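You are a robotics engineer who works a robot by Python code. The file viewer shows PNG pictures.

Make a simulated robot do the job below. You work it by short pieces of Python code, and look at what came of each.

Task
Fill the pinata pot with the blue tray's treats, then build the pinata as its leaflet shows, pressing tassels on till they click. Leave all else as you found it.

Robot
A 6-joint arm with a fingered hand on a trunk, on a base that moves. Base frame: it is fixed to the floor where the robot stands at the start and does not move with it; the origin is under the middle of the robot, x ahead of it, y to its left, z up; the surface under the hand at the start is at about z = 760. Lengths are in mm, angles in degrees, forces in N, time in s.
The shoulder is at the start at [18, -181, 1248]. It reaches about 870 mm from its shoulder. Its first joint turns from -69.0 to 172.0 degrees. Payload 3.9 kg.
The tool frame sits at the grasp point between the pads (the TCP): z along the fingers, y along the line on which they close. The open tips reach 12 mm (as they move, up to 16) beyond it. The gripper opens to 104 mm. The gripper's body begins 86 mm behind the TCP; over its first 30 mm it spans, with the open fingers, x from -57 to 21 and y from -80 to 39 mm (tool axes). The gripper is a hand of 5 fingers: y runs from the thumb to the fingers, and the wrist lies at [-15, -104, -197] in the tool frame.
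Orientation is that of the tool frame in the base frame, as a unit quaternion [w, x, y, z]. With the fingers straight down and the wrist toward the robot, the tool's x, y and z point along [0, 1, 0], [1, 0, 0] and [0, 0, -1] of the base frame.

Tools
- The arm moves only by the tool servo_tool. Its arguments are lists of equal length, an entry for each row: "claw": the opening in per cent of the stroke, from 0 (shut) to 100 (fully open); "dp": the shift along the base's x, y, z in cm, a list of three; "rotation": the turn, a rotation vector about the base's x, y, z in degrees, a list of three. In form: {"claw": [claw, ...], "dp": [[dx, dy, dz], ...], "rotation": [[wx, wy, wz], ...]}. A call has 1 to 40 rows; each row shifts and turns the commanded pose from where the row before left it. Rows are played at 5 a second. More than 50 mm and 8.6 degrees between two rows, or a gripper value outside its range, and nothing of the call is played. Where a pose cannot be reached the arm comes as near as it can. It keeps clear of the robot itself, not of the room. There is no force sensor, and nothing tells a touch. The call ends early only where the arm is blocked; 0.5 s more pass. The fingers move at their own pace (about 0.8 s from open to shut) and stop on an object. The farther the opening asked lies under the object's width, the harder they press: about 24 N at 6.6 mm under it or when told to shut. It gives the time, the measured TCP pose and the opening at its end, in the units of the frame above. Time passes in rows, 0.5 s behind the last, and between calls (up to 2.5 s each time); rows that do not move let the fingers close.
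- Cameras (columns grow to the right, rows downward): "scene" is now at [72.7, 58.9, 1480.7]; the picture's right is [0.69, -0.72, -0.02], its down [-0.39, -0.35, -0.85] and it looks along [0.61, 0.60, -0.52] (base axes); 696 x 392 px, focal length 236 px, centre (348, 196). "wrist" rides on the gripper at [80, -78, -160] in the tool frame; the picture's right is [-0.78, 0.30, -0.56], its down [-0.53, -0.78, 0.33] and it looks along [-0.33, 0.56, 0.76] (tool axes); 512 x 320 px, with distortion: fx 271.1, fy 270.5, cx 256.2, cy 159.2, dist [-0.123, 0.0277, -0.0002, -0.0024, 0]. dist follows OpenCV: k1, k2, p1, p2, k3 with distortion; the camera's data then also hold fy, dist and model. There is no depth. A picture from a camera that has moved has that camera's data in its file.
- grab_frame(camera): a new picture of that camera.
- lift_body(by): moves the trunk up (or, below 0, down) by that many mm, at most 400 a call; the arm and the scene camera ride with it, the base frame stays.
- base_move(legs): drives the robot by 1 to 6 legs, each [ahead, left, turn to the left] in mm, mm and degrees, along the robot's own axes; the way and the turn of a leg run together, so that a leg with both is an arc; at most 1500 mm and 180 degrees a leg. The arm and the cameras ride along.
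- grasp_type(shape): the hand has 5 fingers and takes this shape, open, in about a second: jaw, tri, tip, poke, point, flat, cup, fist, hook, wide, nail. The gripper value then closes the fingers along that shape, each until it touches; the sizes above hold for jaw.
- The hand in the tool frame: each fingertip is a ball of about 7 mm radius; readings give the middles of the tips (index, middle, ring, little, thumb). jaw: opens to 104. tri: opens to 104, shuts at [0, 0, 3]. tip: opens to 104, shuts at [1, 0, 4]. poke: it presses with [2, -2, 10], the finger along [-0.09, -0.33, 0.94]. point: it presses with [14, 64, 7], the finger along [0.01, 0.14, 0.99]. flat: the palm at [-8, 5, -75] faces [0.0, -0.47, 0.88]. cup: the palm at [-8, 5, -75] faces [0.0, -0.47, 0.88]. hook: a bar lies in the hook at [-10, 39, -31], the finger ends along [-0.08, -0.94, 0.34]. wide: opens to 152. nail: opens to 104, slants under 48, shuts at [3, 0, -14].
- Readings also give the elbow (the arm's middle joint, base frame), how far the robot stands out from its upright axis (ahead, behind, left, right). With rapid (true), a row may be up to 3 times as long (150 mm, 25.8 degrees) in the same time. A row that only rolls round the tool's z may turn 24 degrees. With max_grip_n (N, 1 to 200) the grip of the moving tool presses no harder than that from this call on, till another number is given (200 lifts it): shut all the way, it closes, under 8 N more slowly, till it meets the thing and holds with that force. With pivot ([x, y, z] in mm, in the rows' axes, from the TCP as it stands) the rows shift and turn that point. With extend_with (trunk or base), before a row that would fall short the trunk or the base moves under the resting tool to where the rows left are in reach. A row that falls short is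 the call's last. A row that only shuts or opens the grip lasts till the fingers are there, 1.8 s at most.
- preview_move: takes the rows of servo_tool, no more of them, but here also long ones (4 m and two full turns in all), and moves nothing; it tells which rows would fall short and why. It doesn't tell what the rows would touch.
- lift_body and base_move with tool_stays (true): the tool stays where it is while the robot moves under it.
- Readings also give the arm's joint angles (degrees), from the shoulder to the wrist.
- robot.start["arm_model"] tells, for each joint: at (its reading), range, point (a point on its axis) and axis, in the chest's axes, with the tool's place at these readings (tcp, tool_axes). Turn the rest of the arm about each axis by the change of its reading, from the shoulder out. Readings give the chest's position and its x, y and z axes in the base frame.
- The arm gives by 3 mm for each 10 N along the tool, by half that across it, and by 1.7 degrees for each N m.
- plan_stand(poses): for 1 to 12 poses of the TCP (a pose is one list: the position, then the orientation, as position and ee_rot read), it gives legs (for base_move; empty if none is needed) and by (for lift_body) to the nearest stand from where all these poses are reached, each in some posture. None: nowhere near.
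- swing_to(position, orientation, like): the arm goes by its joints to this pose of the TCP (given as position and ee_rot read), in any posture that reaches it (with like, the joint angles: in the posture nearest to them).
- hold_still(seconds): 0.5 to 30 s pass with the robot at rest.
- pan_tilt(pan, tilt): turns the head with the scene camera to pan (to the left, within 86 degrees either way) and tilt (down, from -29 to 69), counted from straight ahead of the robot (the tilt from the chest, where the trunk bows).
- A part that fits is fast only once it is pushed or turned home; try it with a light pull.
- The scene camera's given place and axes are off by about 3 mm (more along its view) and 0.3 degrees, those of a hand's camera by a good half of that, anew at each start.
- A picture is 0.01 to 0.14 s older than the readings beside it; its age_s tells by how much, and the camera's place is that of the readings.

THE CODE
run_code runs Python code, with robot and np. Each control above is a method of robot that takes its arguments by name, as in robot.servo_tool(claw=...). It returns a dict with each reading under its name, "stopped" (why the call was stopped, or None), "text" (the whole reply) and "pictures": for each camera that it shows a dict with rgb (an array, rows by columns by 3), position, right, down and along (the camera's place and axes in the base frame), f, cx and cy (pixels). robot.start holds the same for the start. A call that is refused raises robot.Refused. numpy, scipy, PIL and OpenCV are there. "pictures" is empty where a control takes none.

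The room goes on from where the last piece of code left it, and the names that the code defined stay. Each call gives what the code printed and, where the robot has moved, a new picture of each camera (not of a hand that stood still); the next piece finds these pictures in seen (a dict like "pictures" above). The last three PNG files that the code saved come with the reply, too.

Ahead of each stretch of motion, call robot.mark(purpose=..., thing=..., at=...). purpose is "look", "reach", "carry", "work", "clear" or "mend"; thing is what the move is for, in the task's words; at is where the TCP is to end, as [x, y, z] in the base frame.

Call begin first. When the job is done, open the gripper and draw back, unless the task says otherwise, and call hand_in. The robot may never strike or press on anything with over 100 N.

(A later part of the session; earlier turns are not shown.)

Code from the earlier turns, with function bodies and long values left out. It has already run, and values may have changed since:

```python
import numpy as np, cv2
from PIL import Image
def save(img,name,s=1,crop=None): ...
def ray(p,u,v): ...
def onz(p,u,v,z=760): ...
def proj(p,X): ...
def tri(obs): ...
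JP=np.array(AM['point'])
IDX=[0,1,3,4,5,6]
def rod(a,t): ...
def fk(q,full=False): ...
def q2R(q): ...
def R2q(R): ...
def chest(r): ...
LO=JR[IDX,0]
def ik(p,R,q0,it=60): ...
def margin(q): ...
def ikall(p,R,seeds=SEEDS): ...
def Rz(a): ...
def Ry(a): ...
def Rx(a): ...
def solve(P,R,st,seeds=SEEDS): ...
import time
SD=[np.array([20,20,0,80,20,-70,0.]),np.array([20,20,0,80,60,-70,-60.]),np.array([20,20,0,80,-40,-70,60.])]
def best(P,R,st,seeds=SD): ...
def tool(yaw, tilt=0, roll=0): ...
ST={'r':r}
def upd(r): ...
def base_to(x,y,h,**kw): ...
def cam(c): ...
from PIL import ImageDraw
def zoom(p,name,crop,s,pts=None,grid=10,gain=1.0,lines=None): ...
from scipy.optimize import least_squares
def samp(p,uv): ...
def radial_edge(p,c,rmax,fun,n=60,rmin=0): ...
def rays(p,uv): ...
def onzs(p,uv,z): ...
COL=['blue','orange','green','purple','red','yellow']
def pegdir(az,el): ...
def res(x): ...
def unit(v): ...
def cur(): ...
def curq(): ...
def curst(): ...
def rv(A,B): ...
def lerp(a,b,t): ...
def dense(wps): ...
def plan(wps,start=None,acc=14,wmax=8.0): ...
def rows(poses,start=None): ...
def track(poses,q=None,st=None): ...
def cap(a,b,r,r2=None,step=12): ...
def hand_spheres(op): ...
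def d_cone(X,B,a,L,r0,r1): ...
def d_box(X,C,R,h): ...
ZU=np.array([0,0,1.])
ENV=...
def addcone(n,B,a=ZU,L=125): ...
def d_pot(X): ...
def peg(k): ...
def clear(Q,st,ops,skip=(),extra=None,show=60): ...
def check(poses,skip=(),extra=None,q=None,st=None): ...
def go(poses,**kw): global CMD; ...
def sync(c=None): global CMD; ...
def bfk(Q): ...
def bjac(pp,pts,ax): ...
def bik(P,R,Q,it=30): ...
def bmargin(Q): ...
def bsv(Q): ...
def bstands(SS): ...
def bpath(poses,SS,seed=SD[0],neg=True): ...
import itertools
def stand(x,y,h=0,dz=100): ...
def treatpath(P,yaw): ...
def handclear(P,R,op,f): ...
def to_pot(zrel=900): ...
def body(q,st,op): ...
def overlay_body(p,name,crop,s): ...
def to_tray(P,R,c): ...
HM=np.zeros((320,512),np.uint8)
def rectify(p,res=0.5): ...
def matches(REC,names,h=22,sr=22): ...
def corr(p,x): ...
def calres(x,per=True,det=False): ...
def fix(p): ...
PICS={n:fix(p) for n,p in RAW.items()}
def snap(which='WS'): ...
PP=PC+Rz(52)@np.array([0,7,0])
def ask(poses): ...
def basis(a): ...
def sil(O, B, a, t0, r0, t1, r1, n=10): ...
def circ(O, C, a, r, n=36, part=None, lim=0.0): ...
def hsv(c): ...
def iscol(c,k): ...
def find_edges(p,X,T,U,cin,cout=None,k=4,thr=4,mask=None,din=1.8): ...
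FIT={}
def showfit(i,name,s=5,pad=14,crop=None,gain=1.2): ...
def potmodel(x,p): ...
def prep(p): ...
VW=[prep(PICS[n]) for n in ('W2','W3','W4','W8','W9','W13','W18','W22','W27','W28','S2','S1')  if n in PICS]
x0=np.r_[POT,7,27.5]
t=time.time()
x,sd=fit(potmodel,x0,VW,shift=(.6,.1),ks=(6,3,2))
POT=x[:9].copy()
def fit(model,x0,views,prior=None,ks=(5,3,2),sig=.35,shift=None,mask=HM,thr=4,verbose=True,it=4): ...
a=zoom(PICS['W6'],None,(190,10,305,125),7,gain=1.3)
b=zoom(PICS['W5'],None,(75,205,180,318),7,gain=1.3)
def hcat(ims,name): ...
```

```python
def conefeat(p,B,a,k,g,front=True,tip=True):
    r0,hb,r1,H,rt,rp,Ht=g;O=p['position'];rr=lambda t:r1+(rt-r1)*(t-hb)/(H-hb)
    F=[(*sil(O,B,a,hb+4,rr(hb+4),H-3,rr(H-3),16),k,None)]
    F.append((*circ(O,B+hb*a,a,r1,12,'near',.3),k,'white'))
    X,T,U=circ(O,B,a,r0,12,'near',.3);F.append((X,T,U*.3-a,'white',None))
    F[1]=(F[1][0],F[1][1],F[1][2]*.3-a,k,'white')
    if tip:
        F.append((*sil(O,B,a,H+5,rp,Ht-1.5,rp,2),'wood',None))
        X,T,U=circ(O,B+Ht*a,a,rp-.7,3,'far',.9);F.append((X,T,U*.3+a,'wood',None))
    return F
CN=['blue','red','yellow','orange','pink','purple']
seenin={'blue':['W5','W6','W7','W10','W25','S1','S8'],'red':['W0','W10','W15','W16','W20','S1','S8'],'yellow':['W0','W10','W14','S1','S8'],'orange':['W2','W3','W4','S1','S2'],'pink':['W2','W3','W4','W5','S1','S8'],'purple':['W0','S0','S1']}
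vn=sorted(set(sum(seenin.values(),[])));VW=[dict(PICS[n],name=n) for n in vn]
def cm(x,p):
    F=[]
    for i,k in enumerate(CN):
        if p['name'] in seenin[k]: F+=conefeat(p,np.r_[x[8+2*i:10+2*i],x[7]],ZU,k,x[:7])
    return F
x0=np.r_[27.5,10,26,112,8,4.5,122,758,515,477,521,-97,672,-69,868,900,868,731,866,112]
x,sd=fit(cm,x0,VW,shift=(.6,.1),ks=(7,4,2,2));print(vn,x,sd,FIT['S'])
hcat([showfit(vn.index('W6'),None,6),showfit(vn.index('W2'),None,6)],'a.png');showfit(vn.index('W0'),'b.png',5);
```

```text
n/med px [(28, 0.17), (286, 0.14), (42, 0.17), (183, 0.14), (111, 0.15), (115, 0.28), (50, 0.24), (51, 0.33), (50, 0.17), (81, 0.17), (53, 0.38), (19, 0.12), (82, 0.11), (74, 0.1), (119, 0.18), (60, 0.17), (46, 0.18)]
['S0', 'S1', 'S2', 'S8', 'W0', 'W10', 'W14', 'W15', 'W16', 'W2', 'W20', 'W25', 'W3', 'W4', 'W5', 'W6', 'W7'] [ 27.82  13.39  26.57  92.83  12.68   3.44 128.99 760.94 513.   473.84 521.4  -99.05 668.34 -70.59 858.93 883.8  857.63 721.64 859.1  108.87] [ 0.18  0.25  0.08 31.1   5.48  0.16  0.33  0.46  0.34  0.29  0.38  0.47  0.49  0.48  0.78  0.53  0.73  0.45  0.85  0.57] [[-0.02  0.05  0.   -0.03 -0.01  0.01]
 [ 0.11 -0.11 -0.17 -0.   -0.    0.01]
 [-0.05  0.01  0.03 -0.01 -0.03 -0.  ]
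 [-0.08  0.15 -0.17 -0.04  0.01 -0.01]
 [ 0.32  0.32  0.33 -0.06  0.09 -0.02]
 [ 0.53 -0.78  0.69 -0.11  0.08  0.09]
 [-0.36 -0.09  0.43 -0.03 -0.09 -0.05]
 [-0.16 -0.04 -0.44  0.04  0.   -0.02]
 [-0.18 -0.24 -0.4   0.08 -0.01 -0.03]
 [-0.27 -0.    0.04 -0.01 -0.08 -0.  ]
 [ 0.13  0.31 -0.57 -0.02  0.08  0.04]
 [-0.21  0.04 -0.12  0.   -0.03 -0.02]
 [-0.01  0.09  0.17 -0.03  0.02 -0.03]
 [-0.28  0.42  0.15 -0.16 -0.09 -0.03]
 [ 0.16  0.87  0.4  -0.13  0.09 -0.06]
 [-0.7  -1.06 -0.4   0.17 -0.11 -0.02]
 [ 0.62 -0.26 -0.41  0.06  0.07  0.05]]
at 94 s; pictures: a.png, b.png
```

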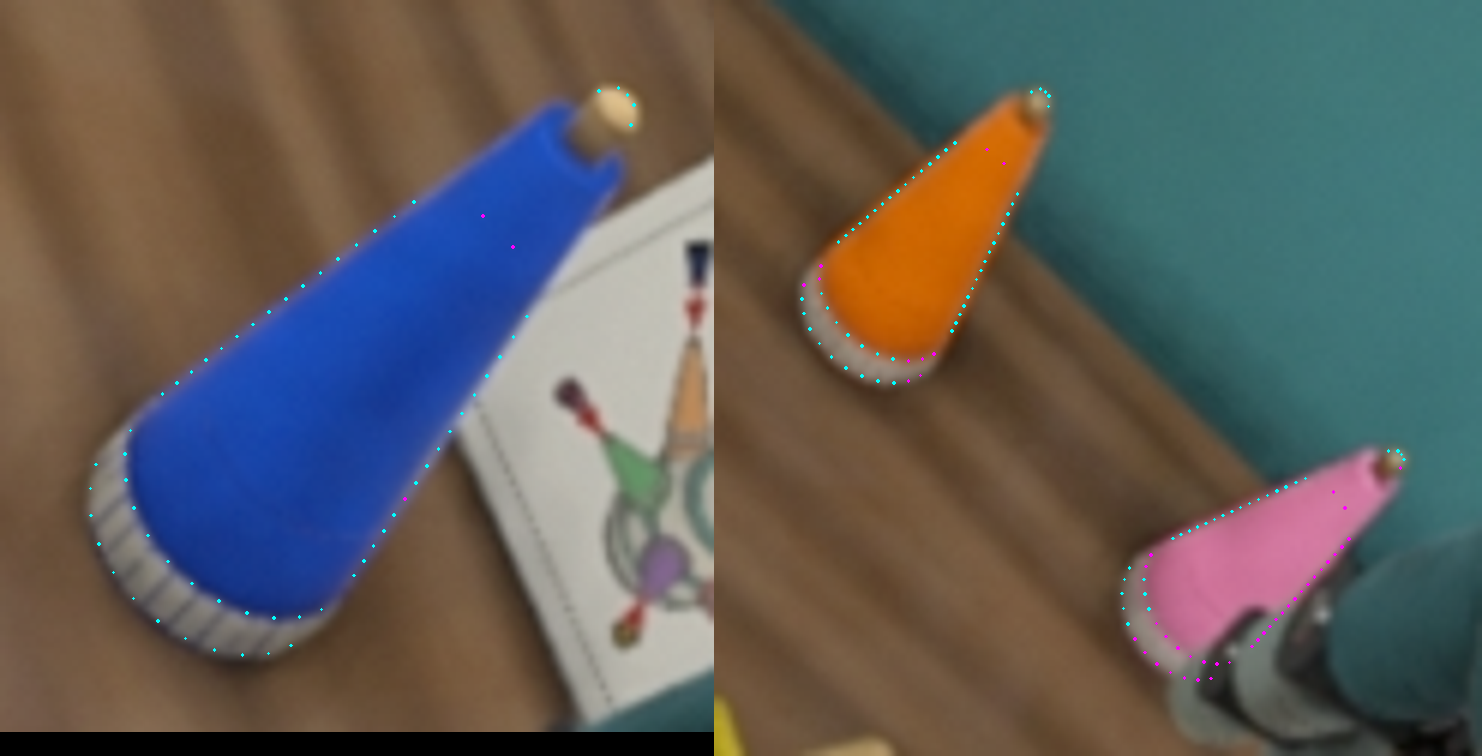

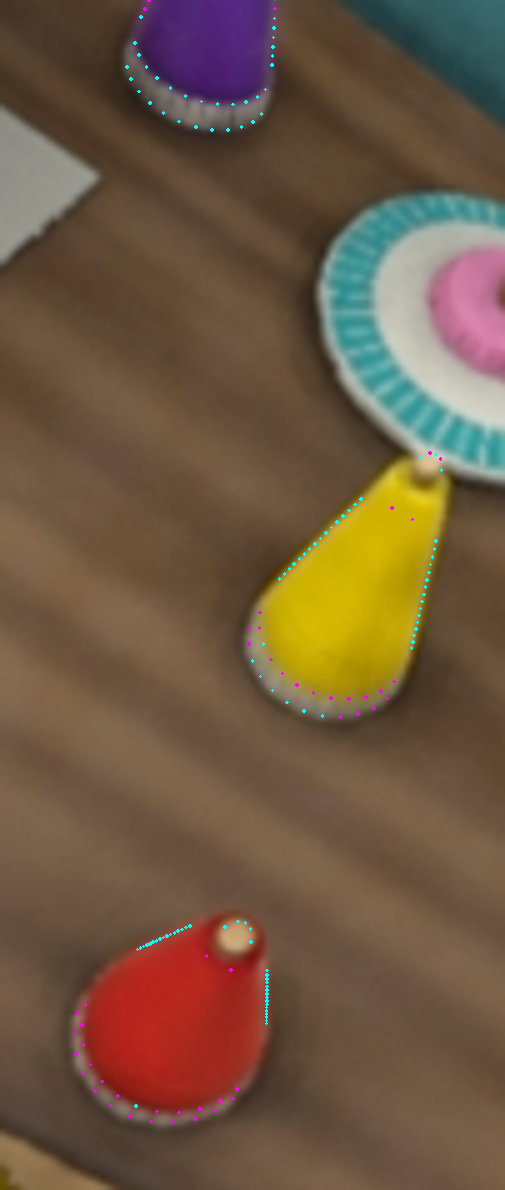

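```python
CONES={k:x[8+2*i:10+2*i].copy() for i,k in enumerate(CN)};ZT=760.7
def conefeat(p,B,a,k,g=None,tip=True):
    r0,hb,r1,H,rt,rp,Ht=CG if g is None else g;O=p['position'];rr=lambda t:r1+(rt-r1)*(t-hb)/(H-hb)
    F=[(*sil(O,B,a,hb+3,rr(hb+3),H-3,rr(H-3),20),k,None)]
    X,T,U=circ(O,B+hb*a,a,r1,14,'near',.3);F.append((X,T,U*.3-a,k,None))
    X,T,U=circ(O,B,a,r0,14,'near',.3);F.append((X,T,U*.3-a,'white',None,1.25))
    if tip:
        F.append((*sil(O,B,a,H+6,rp,Ht-1.5,rp,2),'wood',None))
        X,T,U=circ(O,B+Ht*a,a,rp-.5,3,'far',.9);F.append((X,T,U*.3+a,'wood',None))
        X,T,U=circ(O,B+H*a,a,rt-.3,8,'far',.1);m=[0,1,6,7];F.append((X[m],T[m],(U+.3*a)[m],k,None,1.25))
    return F
x0=x.copy();x0[3:6]=[118,8.3,4.3]
x,sd=fit(cm,x0,VW,shift=(.6,.1),ks=(3,2,2));print(x,sd)
CG=x[:7].copy();CONES={k:x[8+2*i:10+2*i].copy() for i,k in enumerate(CN)};ZT=x[7]
hcat([showfit(vn.index('W6'),None,6),showfit(vn.index('W5'),None,6,crop=(75,205,180,318))],'a.png')
print(tri([(PICS['W0'],185,49.5),(PICS['W26'],476,144.5)]),tri([(PICS['W0'],179.5,59),(PICS['W26'],460,150.5)]))
def lidfeat(p,B,a,g):
    # B: centre of rosette's top face
    L,rp,rro,hr,ri,zi,ro,zo,rl,zl=g;O=p['position']
    F=[(*sil(O,B,a,8,rp,L-3,rp,5),'wood',None)]
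    X,T,U=circ(O,B+L*a,a,rp-1.5,3,'far',1.0);F.append((X,T,U*.3+a,'wood',None))
    F.append((*circ(O,B,a,rro,14,'far',.25),'pink',None))
    X,T,U=circ(O,B-hr*a,a,rro+3,14,'near',.25);F.append((X,T,U,'pink',None))
    X,T,U=circ(O,B-zi*a,a,ri,36);F.append((X,T,-U,'teal',None))
    X,T,U=circ(O,B-zo*a,a,ro,36);F.append((X,T,U,'teal',None,1.5))
    X,T,U=circ(O,B-zl*a,a,rl,20,'near',.2);F.append((X,T,U-a*.5,'white',None,1.0))
    return F
lm=lambda x,p:lidfeat(p,x[:3],ZU,x[3:])
x,sd=fit(lm,[821,-47,790,34,8,26,12,50,12,68,14,70,22],[PICS[n] for n in ('W0','W26','S1','S0')],shift=(.6,.1),ks=(6,3,2),prior=lambda x:(x[3:6]-[33.8,8,26.25])/.3);print(x,sd)
hcat([showfit(0,None,8),showfit(1,None,8)],'b.png')
```

```text
n/med px [(37, 0.33), (391, 0.17), (66, 0.18), (260, 0.15), (169, 0.16), (156, 0.21), (78, 0.18), (66, 0.27), (58, 0.19), (115, 0.17), (71, 0.31), (22, 0.15), (119, 0.13), (111, 0.14), (152, 0.19), (78, 0.21), (50, 0.21)]
[ 28.05  13.35  26.65 118.86   8.09   3.67 128.63 760.77 513.68 473.46 521.23 -99.22 668.43 -70.72 859.7  884.03 858.35 721.61 859.27 109.14] [0.16 0.21 0.07 0.45 0.11 0.12 0.3  0.44 0.34 0.28 0.37 0.45 0.46 0.46 0.75 0.5  0.7  0.43 0.8  0.54]
(array([827.48, -48.33, 829.46]), [[0.0, 0.1], [0.0, -0.1]]) (array([826.7 , -48.5 , 799.39]), [[0.0, 0.2], [0.1, -0.2]])
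n/med px [(116, 0.19), (62, 0.19), (79, 0.16), (99, 0.17)]
[826.32 -48.72 797.54  33.84   7.85  26.78  14.53  52.12  17.24  68.13  20.43  70.03  28.15] [1.63 0.83 1.29 0.27 0.18 0.23 0.54 0.24 0.42 0.3  0.45 0.53 0.78]
at 94 s; pictures: a.png, b.png
```

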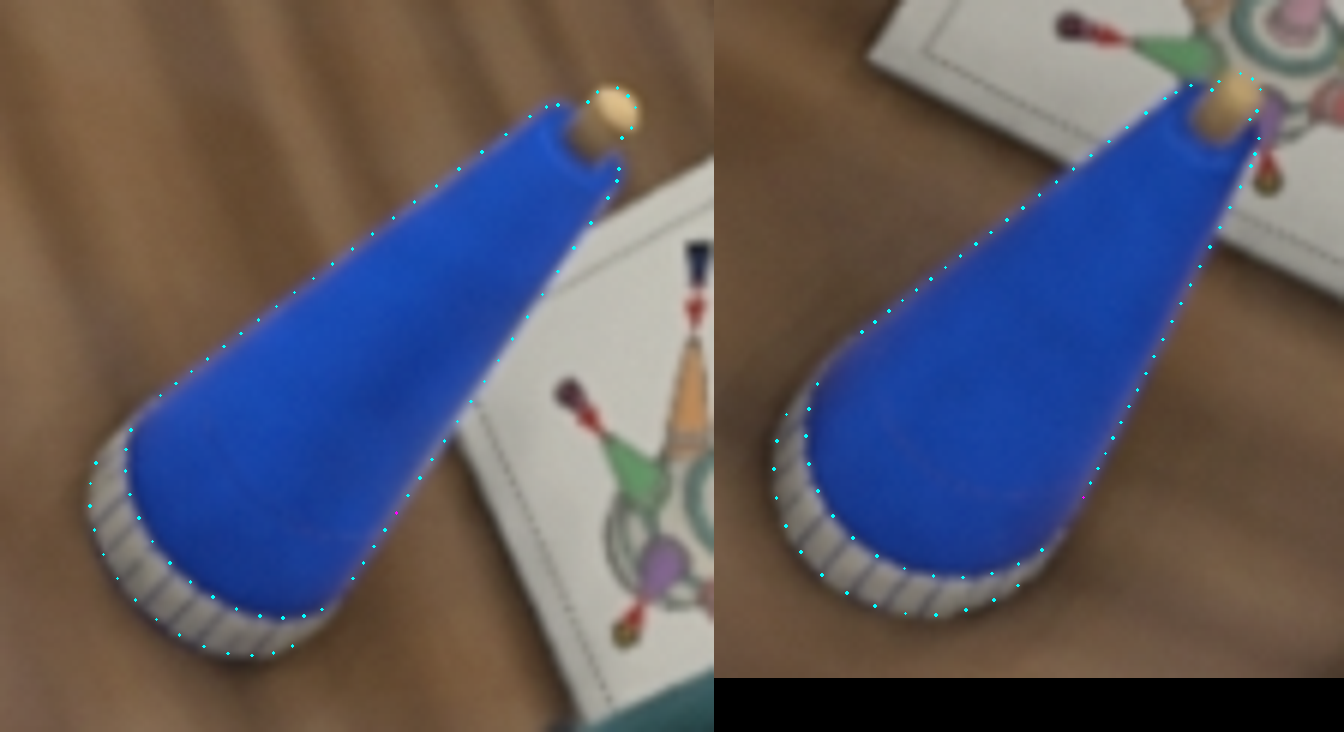

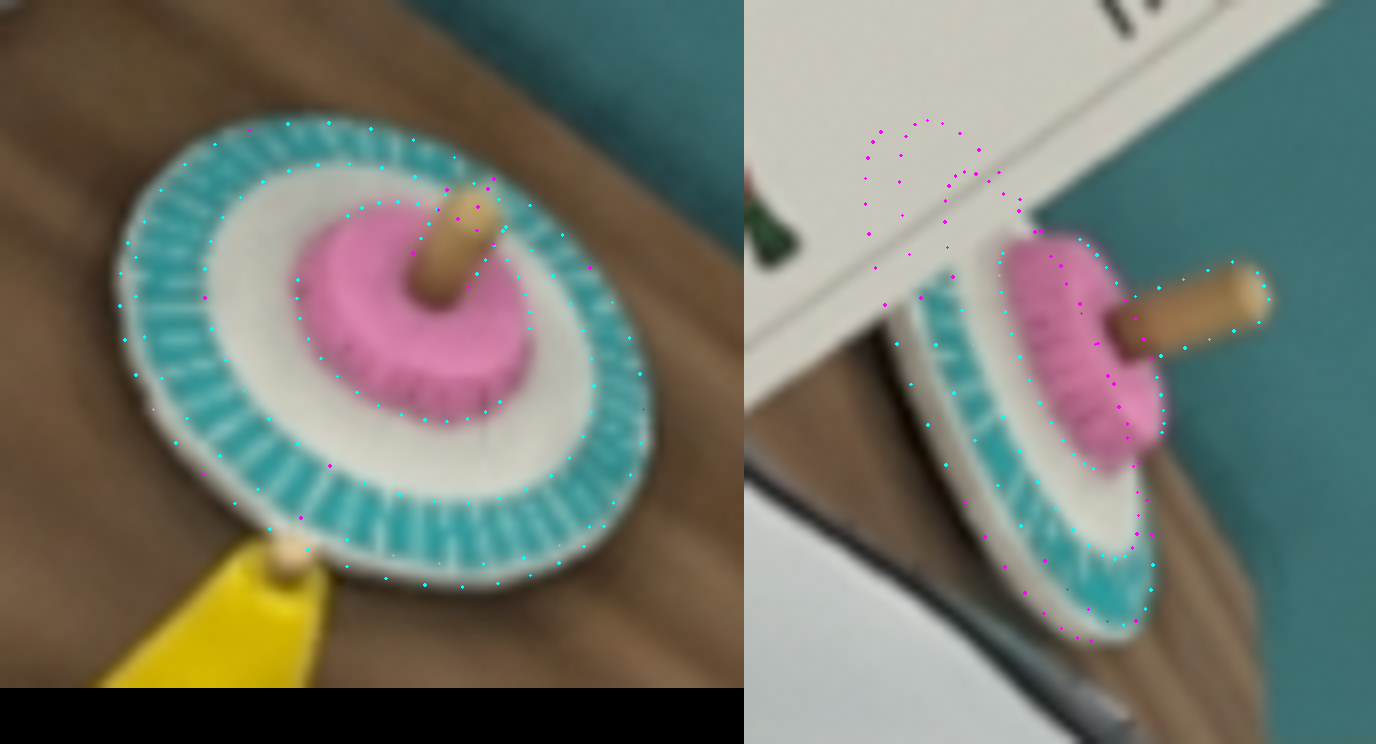

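```python
LID=x[:3].copy();LG=x[3:].copy()
np.set_printoptions(precision=1)
S2=PICS['S2'];S4=PICS['S4'];S1=PICS['S1']
for n,(p,u,v) in dict(brownFL=(S2,343,301),greenFR=(S2,316,287),greenFL=(S2,179,219),brownFL4=(S4,265,352),greenFR4=(S4,232,361),brownFL1=(S1,203,265),br_r=(S1,412,303),steel=(S1,433,333)).items(): print(n,onz(p,u,v,0))
for n,(p,u,v) in dict(greenc=(S2,289,227),brownc=(S2,321,251),brownBL=(PICS['W2'],159,3),wall=(S2,388,128)).items(): print(n,onz(p,u,v,760.7))
print(tri([(S2,289.5,227),(S4,150,321),(S1,46,182)]))
for n,xy in CONES.items(): addcone('c_'+n,[*xy,760.7],L=129)
ENV['lid']=lambda X:np.minimum(d_cone(X,np.array([LID[0],LID[1],761]),ZU,25,70,70),d_cone(X,np.array([LID[0],LID[1],780]),ZU,52,28,9))
HA=np.array([0,.602,.799])
def grasp_axis(beta): return np.array([np.sin(np.radians(beta)),0,-np.cos(np.radians(beta))])
def orient(a,beta,phi):
    # tool rotation that puts the part's axis along a; phi=0: hand points most steeply down (or along +x for upright parts)
    at=grasp_axis(beta);e=unit(HA-(HA@at)*at);ref=np.array([1.,0,0]) if abs(a[2])>.98 else -ZU
    f=rod(a,np.radians(phi))@unit(ref-(ref@a)*a)
    return np.c_[a,f,np.cross(a,f)]@np.c_[at,e,np.cross(at,e)].T
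LEGS=np.array([[365,1060],[370,1350],[365,-200]])
def base_ok(s): return s[0]<=115 and np.linalg.norm(LEGS-s[:2],axis=1).min()>335
SSall=[s for s in itertools.product((-250,-150,-50,30,110),range(200,1550,110),range(-45,91,15),(-200,-100,0,100)) if base_ok(np.array(s))]
Call,CRall=bstands(SSall);print(len(SSall))
def feas(P,R,C=Call,CR=CRall,seeds=SD):
    Pl=np.einsum('nji,nj->ni',CR,P-C);Rl=CR.transpose(0,2,1)@R
    w=Pl+Rl@np.array([-15,-104.5,-197.3]);d=np.linalg.norm(w-JP[1],axis=1)
    idx=np.where((d>330)&(d<650)&(w[:,0]>230)&(w[:,1]<60))[0]
    sc=np.full(len(C),-1.);QQ=np.zeros((len(C),7))
    if not len(idx): return sc,QQ
    for s in seeds:
        Q,E=bik(Pl[idx],Rl[idx],np.tile(s,(len(idx),1)),25)
        v=np.minimum(bmargin(Q)/15,bsv(Q)/.25);v[(E>3e-3)|(Q[:,5]>0)]=-1
        m=v>sc[idx];sc[idx[m]]=v[m];QQ[idx[m]]=Q[m]
    return sc,QQ
t=time.time();RES={}
for k in COL:
    B,a=peg(k)
    for beta in (0,30,-30):
        o=[]
        for phi in (-90,-60,-30,0,30,60,90):
            R=orient(a,beta,phi);sc,QQ=feas(B+a*100,R,seeds=SD[:1]);RES[k,beta,phi]=(sc,QQ);o.append(int((sc>.9).sum()))
        print(k,beta,o)
print(time.time()-t)
```

```text
brownFL [ 346.1 1047.4    0. ]
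greenFR [ 350.3 1226.3    0. ]
greenFL [ 358.6 2346.6    0. ]
brownFL4 [ 352.6 1057.     0. ]
greenFR4 [ 350.7 1232.2    0. ]
brownFL1 [ 354.9 1040.2    0. ]
br_r [ 462.5 -250.3    0. ]
steel [ 341.  -372.9    0. ]
greenc [ 336.9 1218.9  760.7]
brownc [ 306.4 1082.9  760.7]
brownBL [ 945.3 1087.9  760.7]
wall [ 956.1 1086.7  760.7]
(array([ 319.7, 1193.1,  803.7]), [[0.6, 0.8], [-1.5, -1.9], [-0.1, 1.4]])
2320
blue 0 [0, 0, 0, 0, 0, 0, 0]
blue 30 [0, 0, 0, 0, 1, 0, 0]
blue -30 [0, 0, 0, 1, 0, 0, 0]
orange 0 [154, 129, 72, 16, 1, 0, 0]
orange 30 [190, 165, 86, 20, 0, 0, 0]
orange -30 [184, 177, 93, 23, 1, 0, 0]
green 0 [206, 197, 145, 78, 34, 20, 42]
green 30 [220, 227, 163, 82, 56, 53, 38]
green -30 [169, 143, 97, 37, 33, 55, 75]
purple 0 [189, 155, 103, 114, 136, 149, 128]
purple 30 [218, 195, 129, 81, 86, 124, 95]
purple -30 [85, 122, 92, 79, 121, 177, 170]
red 0 [100, 39, 28, 108, 218, 276, 238]
red 30 [87, 67, 57, 50, 123, 194, 184]
red -30 [10, 40, 55, 104, 206, 289, 262]
yellow 0 [0, 0, 1, 11, 38, 66, 53]
yellow 30 [0, 0, 0, 13, 66, 113, 79]
yellow -30 [0, 0, 0, 11, 46, 99, 90]
15.424790620803833
at 94 s; pictures: none, as the robot has not moved
```

```python
ENV['wall']=lambda X:957-X[:,0]
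ENV['table']=lambda X:d_box(X,np.array([626,423,745.7]),np.eye(3),np.array([320,664,15]))
ENV['green_table']=lambda X:d_box(X,np.array([635,1790,790]),np.eye(3),np.array([318,600,16]))
for k in ('blue','yellow'):
  B,a=peg(k)
  for beta in (0,20,35,45,60,75,90,-35,-45,-60,-75):
    o=[]
    for phi in (-120,-90,-60,-40,-20,0,20,40,60,90,120):
        R=orient(a,beta,phi);sc,QQ=feas(B+a*100,R,seeds=SD);RES[k,beta,phi]=(sc,QQ);o.append(int((sc>.9).sum()))
    print(k,beta,o)
```

```text
blue 0 [0, 0, 0, 0, 0, 0, 0, 0, 0, 0, 0]
blue 20 [0, 0, 1, 0, 0, 0, 0, 0, 0, 0, 0]
blue 35 [0, 1, 1, 1, 2, 1, 1, 1, 0, 0, 0]
blue 45 [0, 3, 10, 8, 4, 6, 5, 3, 2, 0, 0]
blue 60 [1, 20, 42, 41, 33, 27, 22, 16, 8, 1, 0]
blue 75 [7, 48, 89, 84, 76, 71, 57, 52, 29, 6, 0]
blue 90 [24, 91, 142, 152, 146, 133, 120, 103, 62, 11, 0]
blue -35 [0, 0, 1, 1, 0, 0, 1, 2, 0, 0, 0]
blue -45 [0, 1, 4, 7, 8, 6, 4, 4, 2, 0, 0]
blue -60 [0, 4, 25, 31, 33, 17, 21, 20, 13, 2, 0]
blue -75 [0, 20, 64, 78, 76, 64, 59, 51, 42, 11, 0]
yellow 0 [0, 0, 0, 0, 4, 11, 28, 47, 66, 53, 24]
yellow 20 [0, 0, 0, 1, 4, 13, 39, 76, 81, 67, 25]
yellow 35 [0, 0, 0, 0, 2, 12, 57, 107, 128, 91, 31]
yellow 45 [0, 0, 0, 0, 0, 16, 62, 133, 151, 100, 34]
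yellow 60 [0, 0, 0, 0, 1, 23, 75, 155, 191, 115, 38]
yellow 75 [0, 0, 0, 0, 9, 36, 97, 164, 187, 118, 37]
yellow 90 [0, 0, 0, 10, 28, 69, 117, 151, 160, 105, 30]
yellow -35 [0, 0, 0, 0, 1, 11, 37, 82, 113, 100, 49]
yellow -45 [0, 0, 0, 0, 2, 14, 46, 101, 142, 125, 59]
yellow -60 [0, 0, 0, 0, 3, 24, 77, 140, 188, 144, 65]
yellow -75 [0, 0, 0, 1, 9, 48, 113, 193, 223, 154, 61]
at 94 s; pictures: none, as the robot has not moved
```

```python
SA=np.array(SSall)
def bydz(sc): return [int(((sc>.9)&(SA[:,3]==d)).sum()) for d in (-200,-100,0,100)]
for k,beta in (('blue',-60),('blue',60),('yellow',0),('orange',0),('green',0),('purple',0),('red',0)):
    B,a=peg(k)
    for d in (65,175):
        print(k,beta,d,np.sum([bydz(feas(B+a*d,orient(a,beta,phi),seeds=SD[:2])[0]) for phi in (-90,-60,-30,0,30,60,90)],0))
for n,P in (('lid',[826,-49,815]),('purple',[859,109,825]),('pink',[858,722,825]),('orange',[860,884,825]),('lidon',[535,863,962]),('top cone',[535,863,1050]),('top tassel',[535,863,1120]),('tassel',[390,-60,800])):
    print(n,np.sum([bydz(feas(np.array(P,float),tool(phi),seeds=SD[:2])[0]) for phi in (-90,-60,-30,0,30,60,90)],0))
```

```text
blue -60 65 [27 33 61 66]
blue -60 175 [ 9  4  8 13]
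blue 60 65 [27 39 63 69]
blue 60 175 [10 10 11 18]
yellow 0 65 [48 59 63 44]
yellow 0 175 [14 23 23 12]
orange 0 65 [ 73  82 104 149]
orange 0 175 [ 52  58  69 105]
green 0 65 [118 177 237 338]
green 0 175 [ 43  73 133 198]
purple 0 65 [180 254 332 334]
purple 0 175 [ 92 135 215 279]
red 0 65 [199 272 307 274]
red 0 175 [149 213 252 291]
lid [35 30 18  7]
purple [48 40 30 10]
pink [78 67 54 16]
orange [61 49 31  8]
lidon [133 209 325 422]
top cone [ 91 130 219 332]
top tassel [ 82 102 151 254]
tassel [124 202 270 251]
at 94 s; pictures: none, as the robot has not moved
```

```python
def search(keys,SS,op=40,skip=(),extra=None,top=8,mc=12,seeds=SD,cost=None,minsc=.8):
    # keys: list of (P,R) in order; returns the best stands
    C,CR=bstands(SS);sc,Q=feas(keys[0][0],keys[0][1],C,CR,seeds);idx=np.where(sc>minsc)[0]
    if not len(idx): return []
    Q=Q[idx];sc=sc[idx];QQ=[Q]
    for P,R in keys[1:]:
        Q,E=bik(np.einsum('nji,nj->ni',CR[idx],P-C[idx]),CR[idx].transpose(0,2,1)@R,Q,25)
        v=np.minimum(bmargin(Q)/15,bsv(Q)/.25);v[(E>3e-3)|(Q[:,5]>0)]=-1;sc=np.minimum(sc,v);QQ.append(Q)
    QQ=np.array(QQ);val=np.minimum(sc,1.6)-(np.array([cost(SS[i]) for i in idx]) if cost else 0);out=[]
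    for j in np.argsort(-val):
        if sc[j]<minsc: continue
        cl=clear(QQ[:,j],(C[idx[j]],CR[idx[j]]),op,skip,extra,show=50)
        if all(v[0]>=mc for v in cl.values()): out.append((round(float(val[j]),2),round(float(sc[j]),2),SS[idx[j]],QQ[0,j][IDX].round().astype(int).tolist(),{k:v[0] for k,v in cl.items()}))
        if len(out)>=top: break
    return out
SSl=[s for s in itertools.product((50,80,110),range(0,600,50),range(0,46,10),(-100,0)) if base_ok(np.array(s))]
for yaw in (-40,-20,0,20):
    P=np.array([826.5,-48.6,815]);R=tool(yaw)
    for o in search([(P,R),(P+[0,0,70],R),(P+[-60,0,140],R)],SSl,skip=('lid',),top=2,cost=lambda s:-s[3]/400+s[0]/400): print(yaw,o)
```

```text
-20 (1.48, 1.63, (50, 100, 40, 0), [28, 34, 58, 3, -63, 49], {'table': 39, 'leaflet': 25})
-20 (1.4, 1.71, (80, 200, 30, 0), [29, 33, 58, 6, -60, 40], {'table': 39, 'leaflet': 21})
0 (1.48, 1.77, (50, 0, 40, 0), [34, 27, 57, 5, -59, 30], {'table': 39, 'leaflet': 42, 'c_red': 48})
0 (1.48, 1.8, (50, 50, 40, 0), [29, 33, 60, 12, -58, 29], {'table': 39, 'leaflet': 42})
20 (1.48, 1.7, (50, 0, 40, 0), [33, 31, 58, 24, -56, 5], {'table': 39})
20 (1.4, 1.82, (80, 0, 30, 0), [38, 19, 57, 15, -58, 0], {'table': 39})
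at 94 s; pictures: none, as the robot has not moved
```

```python
def basepath(s0,s1,n=16):
    x0,y0,h0,z0=s0;x1,y1,h1,z1=s1;t=h1-h0;d=Rz(-h0-t/2)@np.array([x1-x0,y1-y0,0.])
    sc=lambda a:1 if abs(a)<1e-3 else np.sin(np.radians(a/2))/np.radians(a/2)
    d/=sc(t);o=[]
    for f in np.linspace(0,1,n):
        e=Rz(h0+t*f/2)@d*f*sc(t*f);o.append((x0+e[0],y0+e[1],h0+t*f,z0+(z1-z0)*f))
    return o
def mystand():
    r=ST['r'];return (*r['robot x, y, heading'],106-r['trunk travel left (down, up)'][1])
def simdrive(q,s0,s1,op=50,extra=None,skip=(),show=80):
    res={};P=basepath(s0,s1)
    for s in P:
        for k,v in clear([q],stand(*s),op,skip,extra,show).items():
            if k not in res or v[0]<res[k][0]: res[k]=(v[0],v[2])
    A=np.array(P);c,cr=stand(*s1);p,R=fk(q)
    print('drive',res,'maxx %.0f'%A[:,0].max(),'legs %.0f'%min(np.linalg.norm(LEGS-a[:2],axis=1).min() for a in A),'tcp end',c+cr@p)
    return c+cr@p,cr@R
LEGS=np.array([[350,1047],[350,1229],[350,-200],[341,-373]])
robot.mark(purpose='clear',thing="pinata pot",at=[510,810,1030])
p1=plan([dict(p=PP+[0,0,970],b=30,v=30),dict(p=[515,815,1020],R=tool(35,8),c=45)]);check(p1)
r=go(p1);W=snap('W');zoom(W,'a.png',(40,60,340,320),4,grid=0,gain=1.5)
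p2=plan([dict(p=[470,545,1070],R=tool(-10,15))]);Qs=check(p2);print(bsv(Qs).min())
s1=(50,50,40,100);Pe,Re=simdrive(Qs[-1],mystand(),s1);Pe,Re=simdrive(Qs[-1],s1,(50,50,40,0))
p3=plan([dict(p=[760,-40,950],R=tool(12,5),b=60),dict(p=[826,-49,865],R=tool(10,0))],start=(Pe,Re,45));Q3=check(p3,q=Qs[-1],st=stand(50,50,40,0));print(bsv(Q3).min())
```

```text
rows 7 ikerr 0.0001 margin 9 maxdq 8 qend [ 32. -14.  86.  -3. -74. -13.] clear {'pot': (6, 0, 'hand'), 'pegs': (56, 0, 'hand')}
t 96.0 at [ 516.2  818.5 1016.4] err [ 1.2  3.5 -3.6] rot [ 0.5 -0.2  2.1] grip 46.8
rows 10 ikerr 0.0001 margin 9 maxdq 6 qend [ 12.  10. 119. -15. -85.  27.] clear {}
0.6356393285919552
drive {'leaflet': (72, 'hand')} maxx 50 legs 391 tcp end [ 639.9   98.  1069.6]
drive {'leaflet': (18, 'hand')} maxx 50 legs 391 tcp end [638.   97.4 954.1]
rows 10 ikerr 0.0002 margin 25 maxdq 11 qend [ 27.  39.  69.  23. -64.  19.] clear {'leaflet': (11, 1, 'hand'), 'lid': (26, 9, 'hand')}
0.42006691407273683
at 96 s; pictures: scene, wrist, a.png
```

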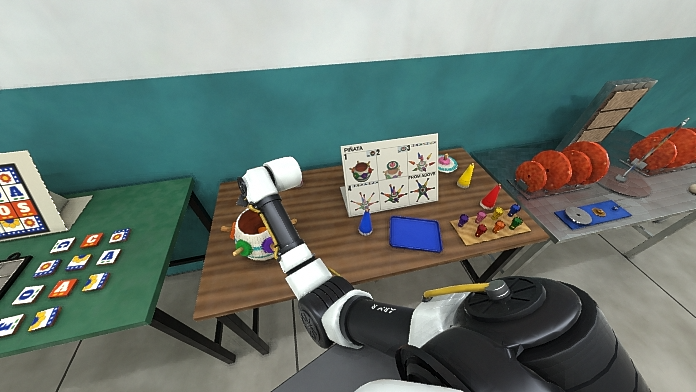

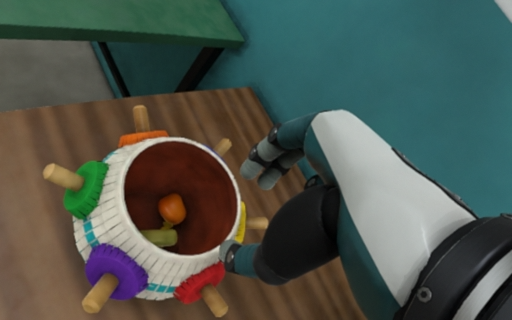

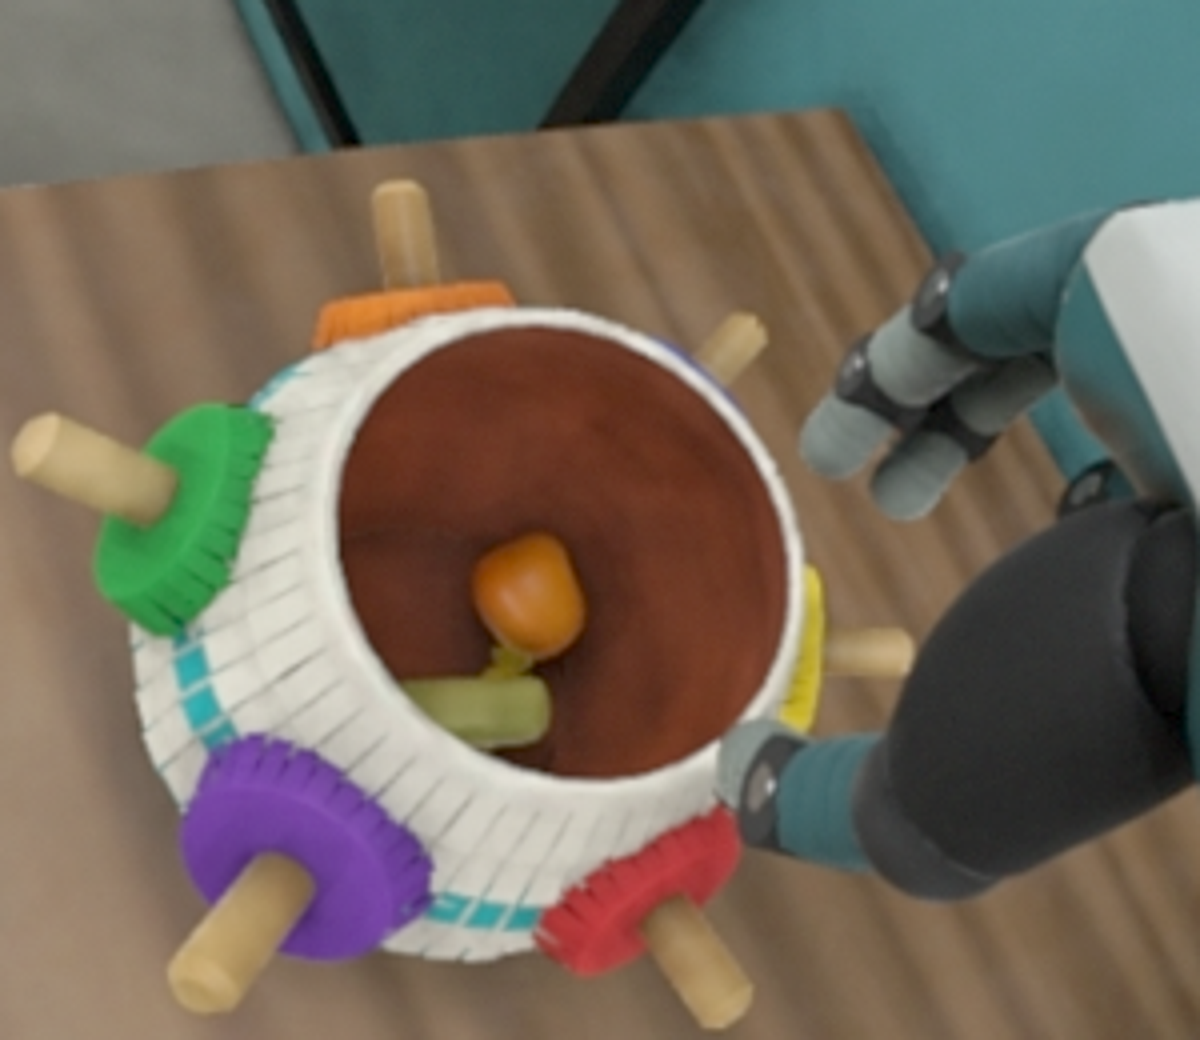

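```python
LO[1]=-20
sync(45)
p1=plan([dict(p=[570,745,1070],R=tool(0,0))]);Qs=check(p1)
r=go(p1);W=snap('W');zoom(W,'a.png',(0,100,260,320),5,grid=0,gain=1.6)
p2=plan([dict(p=[450,470,1070],R=tool(-20,15))]);Qs=check(p2);print(bsv(Qs).min())
s1=(50,50,40,100);Pe,Re=simdrive(Qs[-1],mystand(),s1);Pe,Re=simdrive(Qs[-1],s1,(50,50,40,0))
p3=plan([dict(p=[770,-45,945],R=tool(10,5),b=60),dict(p=[826,-49,865],R=tool(10,0))],start=(Pe,Re,45));Q3=check(p3,q=Qs[-1],st=stand(50,50,40,0));print(bsv(Q3).min())
```

```text
rows 8 ikerr 0.0001 margin 7 maxdq 7 qend [ 45. -10.  72. -22. -83.  21.] clear {}
t 98.0 at [ 570.5  745.2 1069.7] err [ 0.5  0.2 -0.3] rot [-0.5  0.2  0.1] grip 46.3
rows 10 ikerr 0.0002 margin 10 maxdq 8 qend [  4.  26. 124.  -9. -89.  45.] clear {}
0.46572642110322143
drive {} maxx 50 legs 391 tcp end [ 646.2   20.4 1069.8]
drive {'leaflet': (72, 'hand')} maxx 50 legs 391 tcp end [644.4  19.8 955.7]
rows 9 ikerr 0.0002 margin 21 maxdq 12 qend [ 27.  39.  69.  23. -64.  19.] clear {'leaflet': (58, 8, 'hand'), 'c_yellow': (59, 3, 'hand'), 'lid': (26, 8, 'hand')}
0.38632572316977465
at 98 s; pictures: scene, wrist, a.png
```

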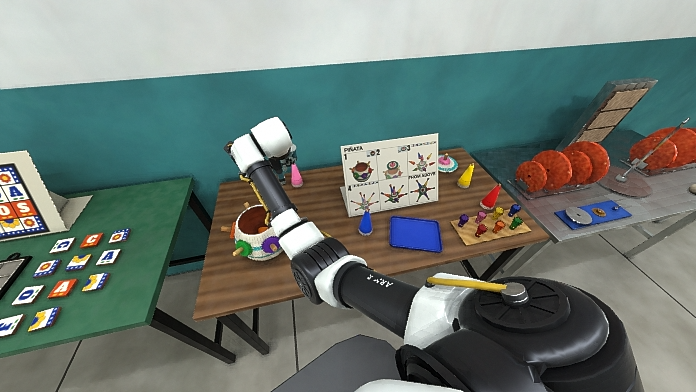

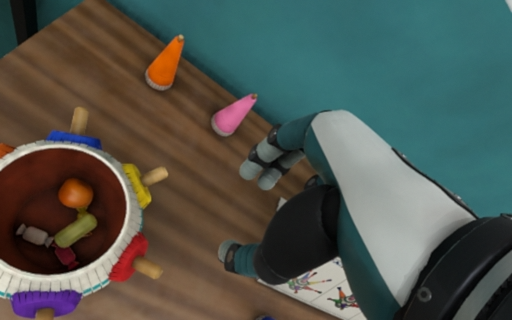

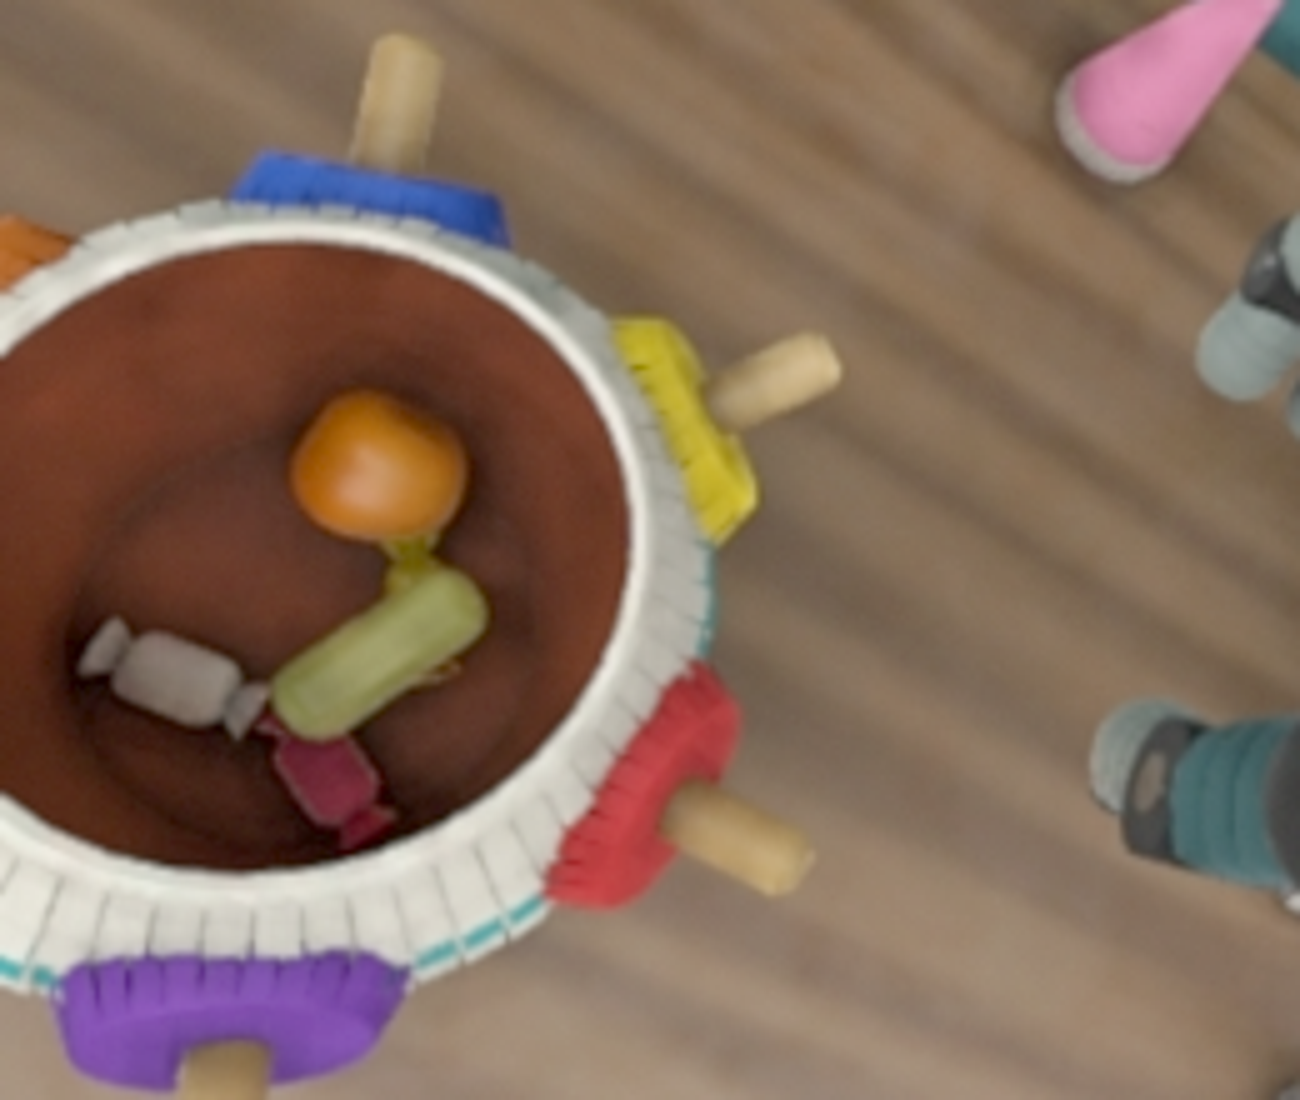

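```python
robot.mark(purpose='reach',thing="pinata lid",at=[826,-49,815])
r=go(p2);Wt=snap('W')
r=base_to(50,50,40);sync();W,S=snap();print(r['stands out'])
save(S['rgb'],'a.png',2.5);save(W['rgb'],'b.png',2.5)
```

```text
t 100.5 at [ 450.   469.9 1070.4] err [ 0.  -0.1  0.4] rot [-0.3  0.   0.2] grip 46.3
base [47.6, 50.6, 39.6] tcp [643.8, 20.8, 1069.3] t 106.3
[483.0, 316.0, 284.0, 450.0]
at 106 s; pictures: scene, wrist, a.png, b.png
```

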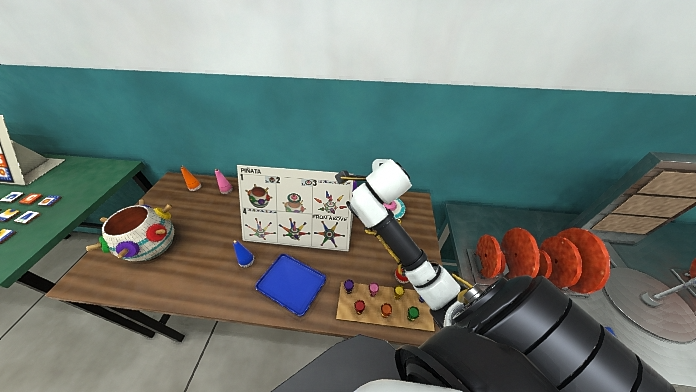

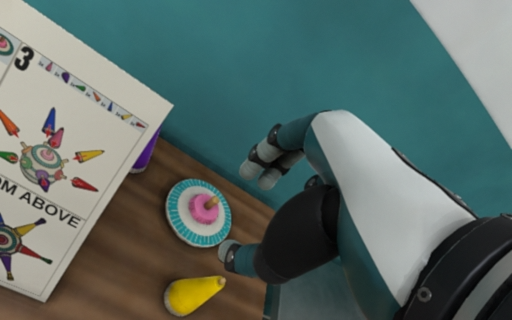

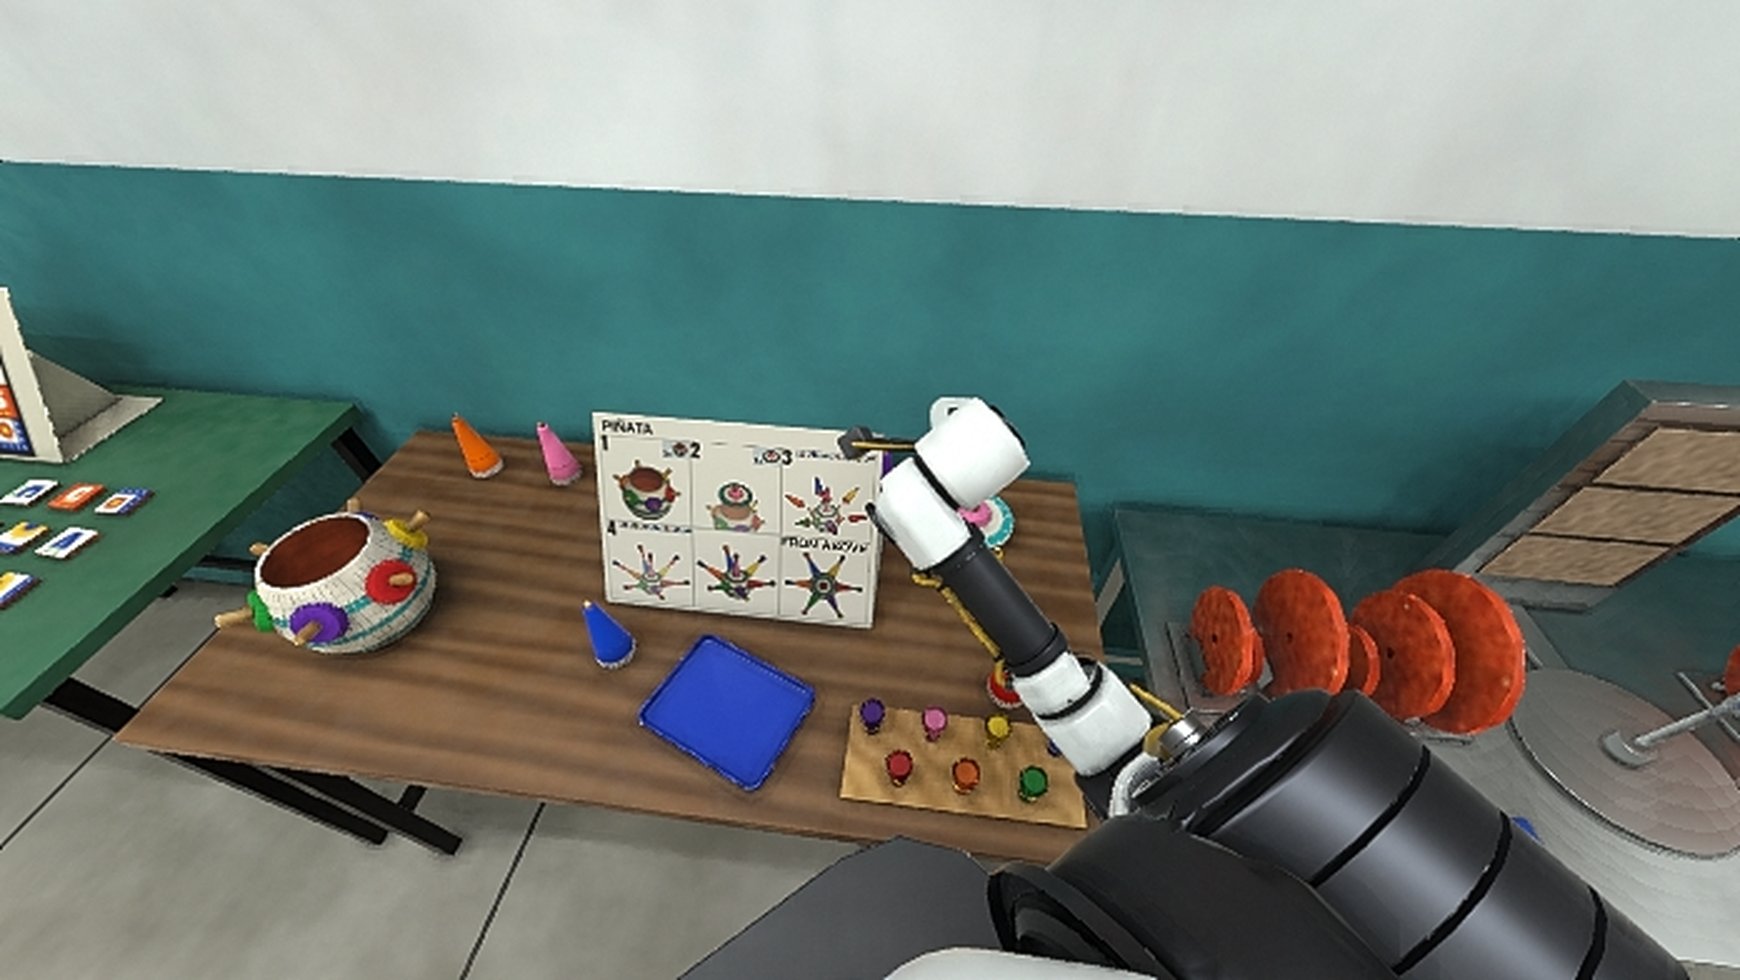

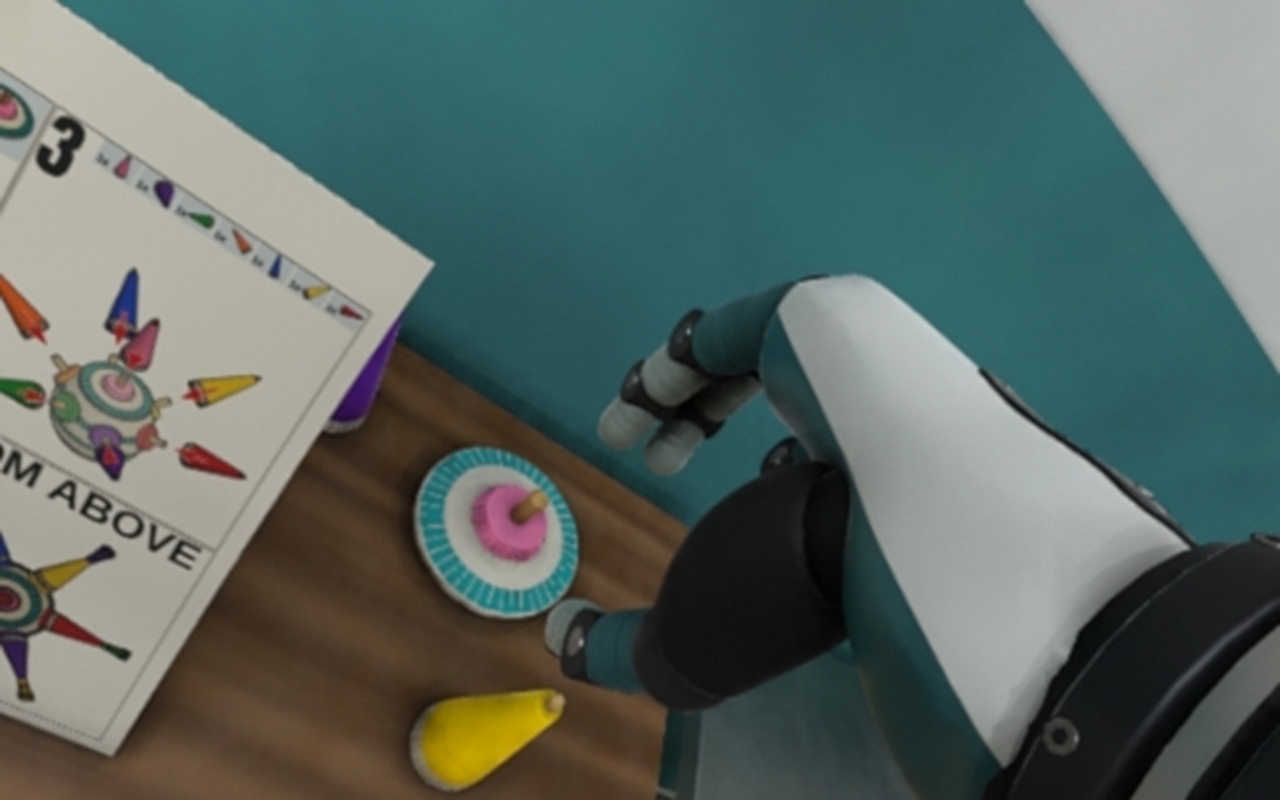

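```python
Wa=W
r=upd(robot.lift_body(by=-100));sync();print(r['position'],r['chest position'],stand(*mystand())[0],r['chest axes'],r['stands out'],r['joint angles'])
Wb=snap('W')
p3=plan([dict(p=[770,-45,945],R=tool(10,5),b=60),dict(p=[826,-49,862],R=tool(10,0),c=40)]);Q3=check(p3);print(bsv(Q3).min())
r=go(p3);W,S=snap();print(r['fingertips'])
x,sd=fit(lm,np.r_[LID,LG],[PICS['W0'],PICS['W26'],Wa,Wb,W],shift=(.6,.1),ks=(5,3,2),prior=lambda x:(x[3:6]-[33.8,8,26.25])/.3);print(x,sd,FIT['S'].round(2).tolist())
showfit(4,'a.png',6)
```

```text
[642.9, 21.2, 971.1] [37.3, 32.4, 1247.3] [  35.9   32.5 1247.7] [[0.7664, 0.6416, -0.0311], [-0.6418, 0.7668, 0.0029], [0.0257, 0.0178, 0.9995]] [483.0, 316.0, 284.0, 450.0] [4.5, 26.3, 0.0, 125.6, -10.1, -90.0, 44.2]
rows 9 ikerr 0.0001 margin 19 maxdq 12 qend [ 28.  38.  68.  23. -63.  18.] clear {'leaflet': (57, 8, 'hand'), 'lid': (22, 8, 'hand')}
0.36785723110002494
t 110.3 at [827.5 -47.7 858.4] err [ 1.5  1.3 -3.6] rot [ 0.1  0.2 -0.2] grip 41.0
[[9.3, 28.2, 3.8], [-9.2, 28.6, 4.4], [-26.0, -7.9, -55.9], [-36.8, -7.9, -61.6], [0.1, -28.5, 3.0]]
n/med px [(115, 0.19), (61, 0.28), (96, 0.19), (58, 0.18), (55, 0.42)]
[826.9 -48.8 797.   33.9   7.8  27.3  14.3  51.9  16.5  68.4  20.1  70.4  27.3] [0.8 0.5 0.9 0.3 0.2 0.2 0.5 0.2 0.4 0.2 0.4 0.3 0.6] [[0.01, -0.04, 0.11, -0.03, 0.0, -0.01], [0.16, -0.05, -0.05, -0.02, 0.01, -0.02], [-0.44, 0.43, -0.12, -0.13, -0.12, -0.02], [0.35, -0.04, 0.22, -0.01, 0.06, -0.02], [-0.05, -0.26, -0.23, 0.02, 0.0, -0.0]]
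at 110 s; pictures: scene, wrist, a.png
```

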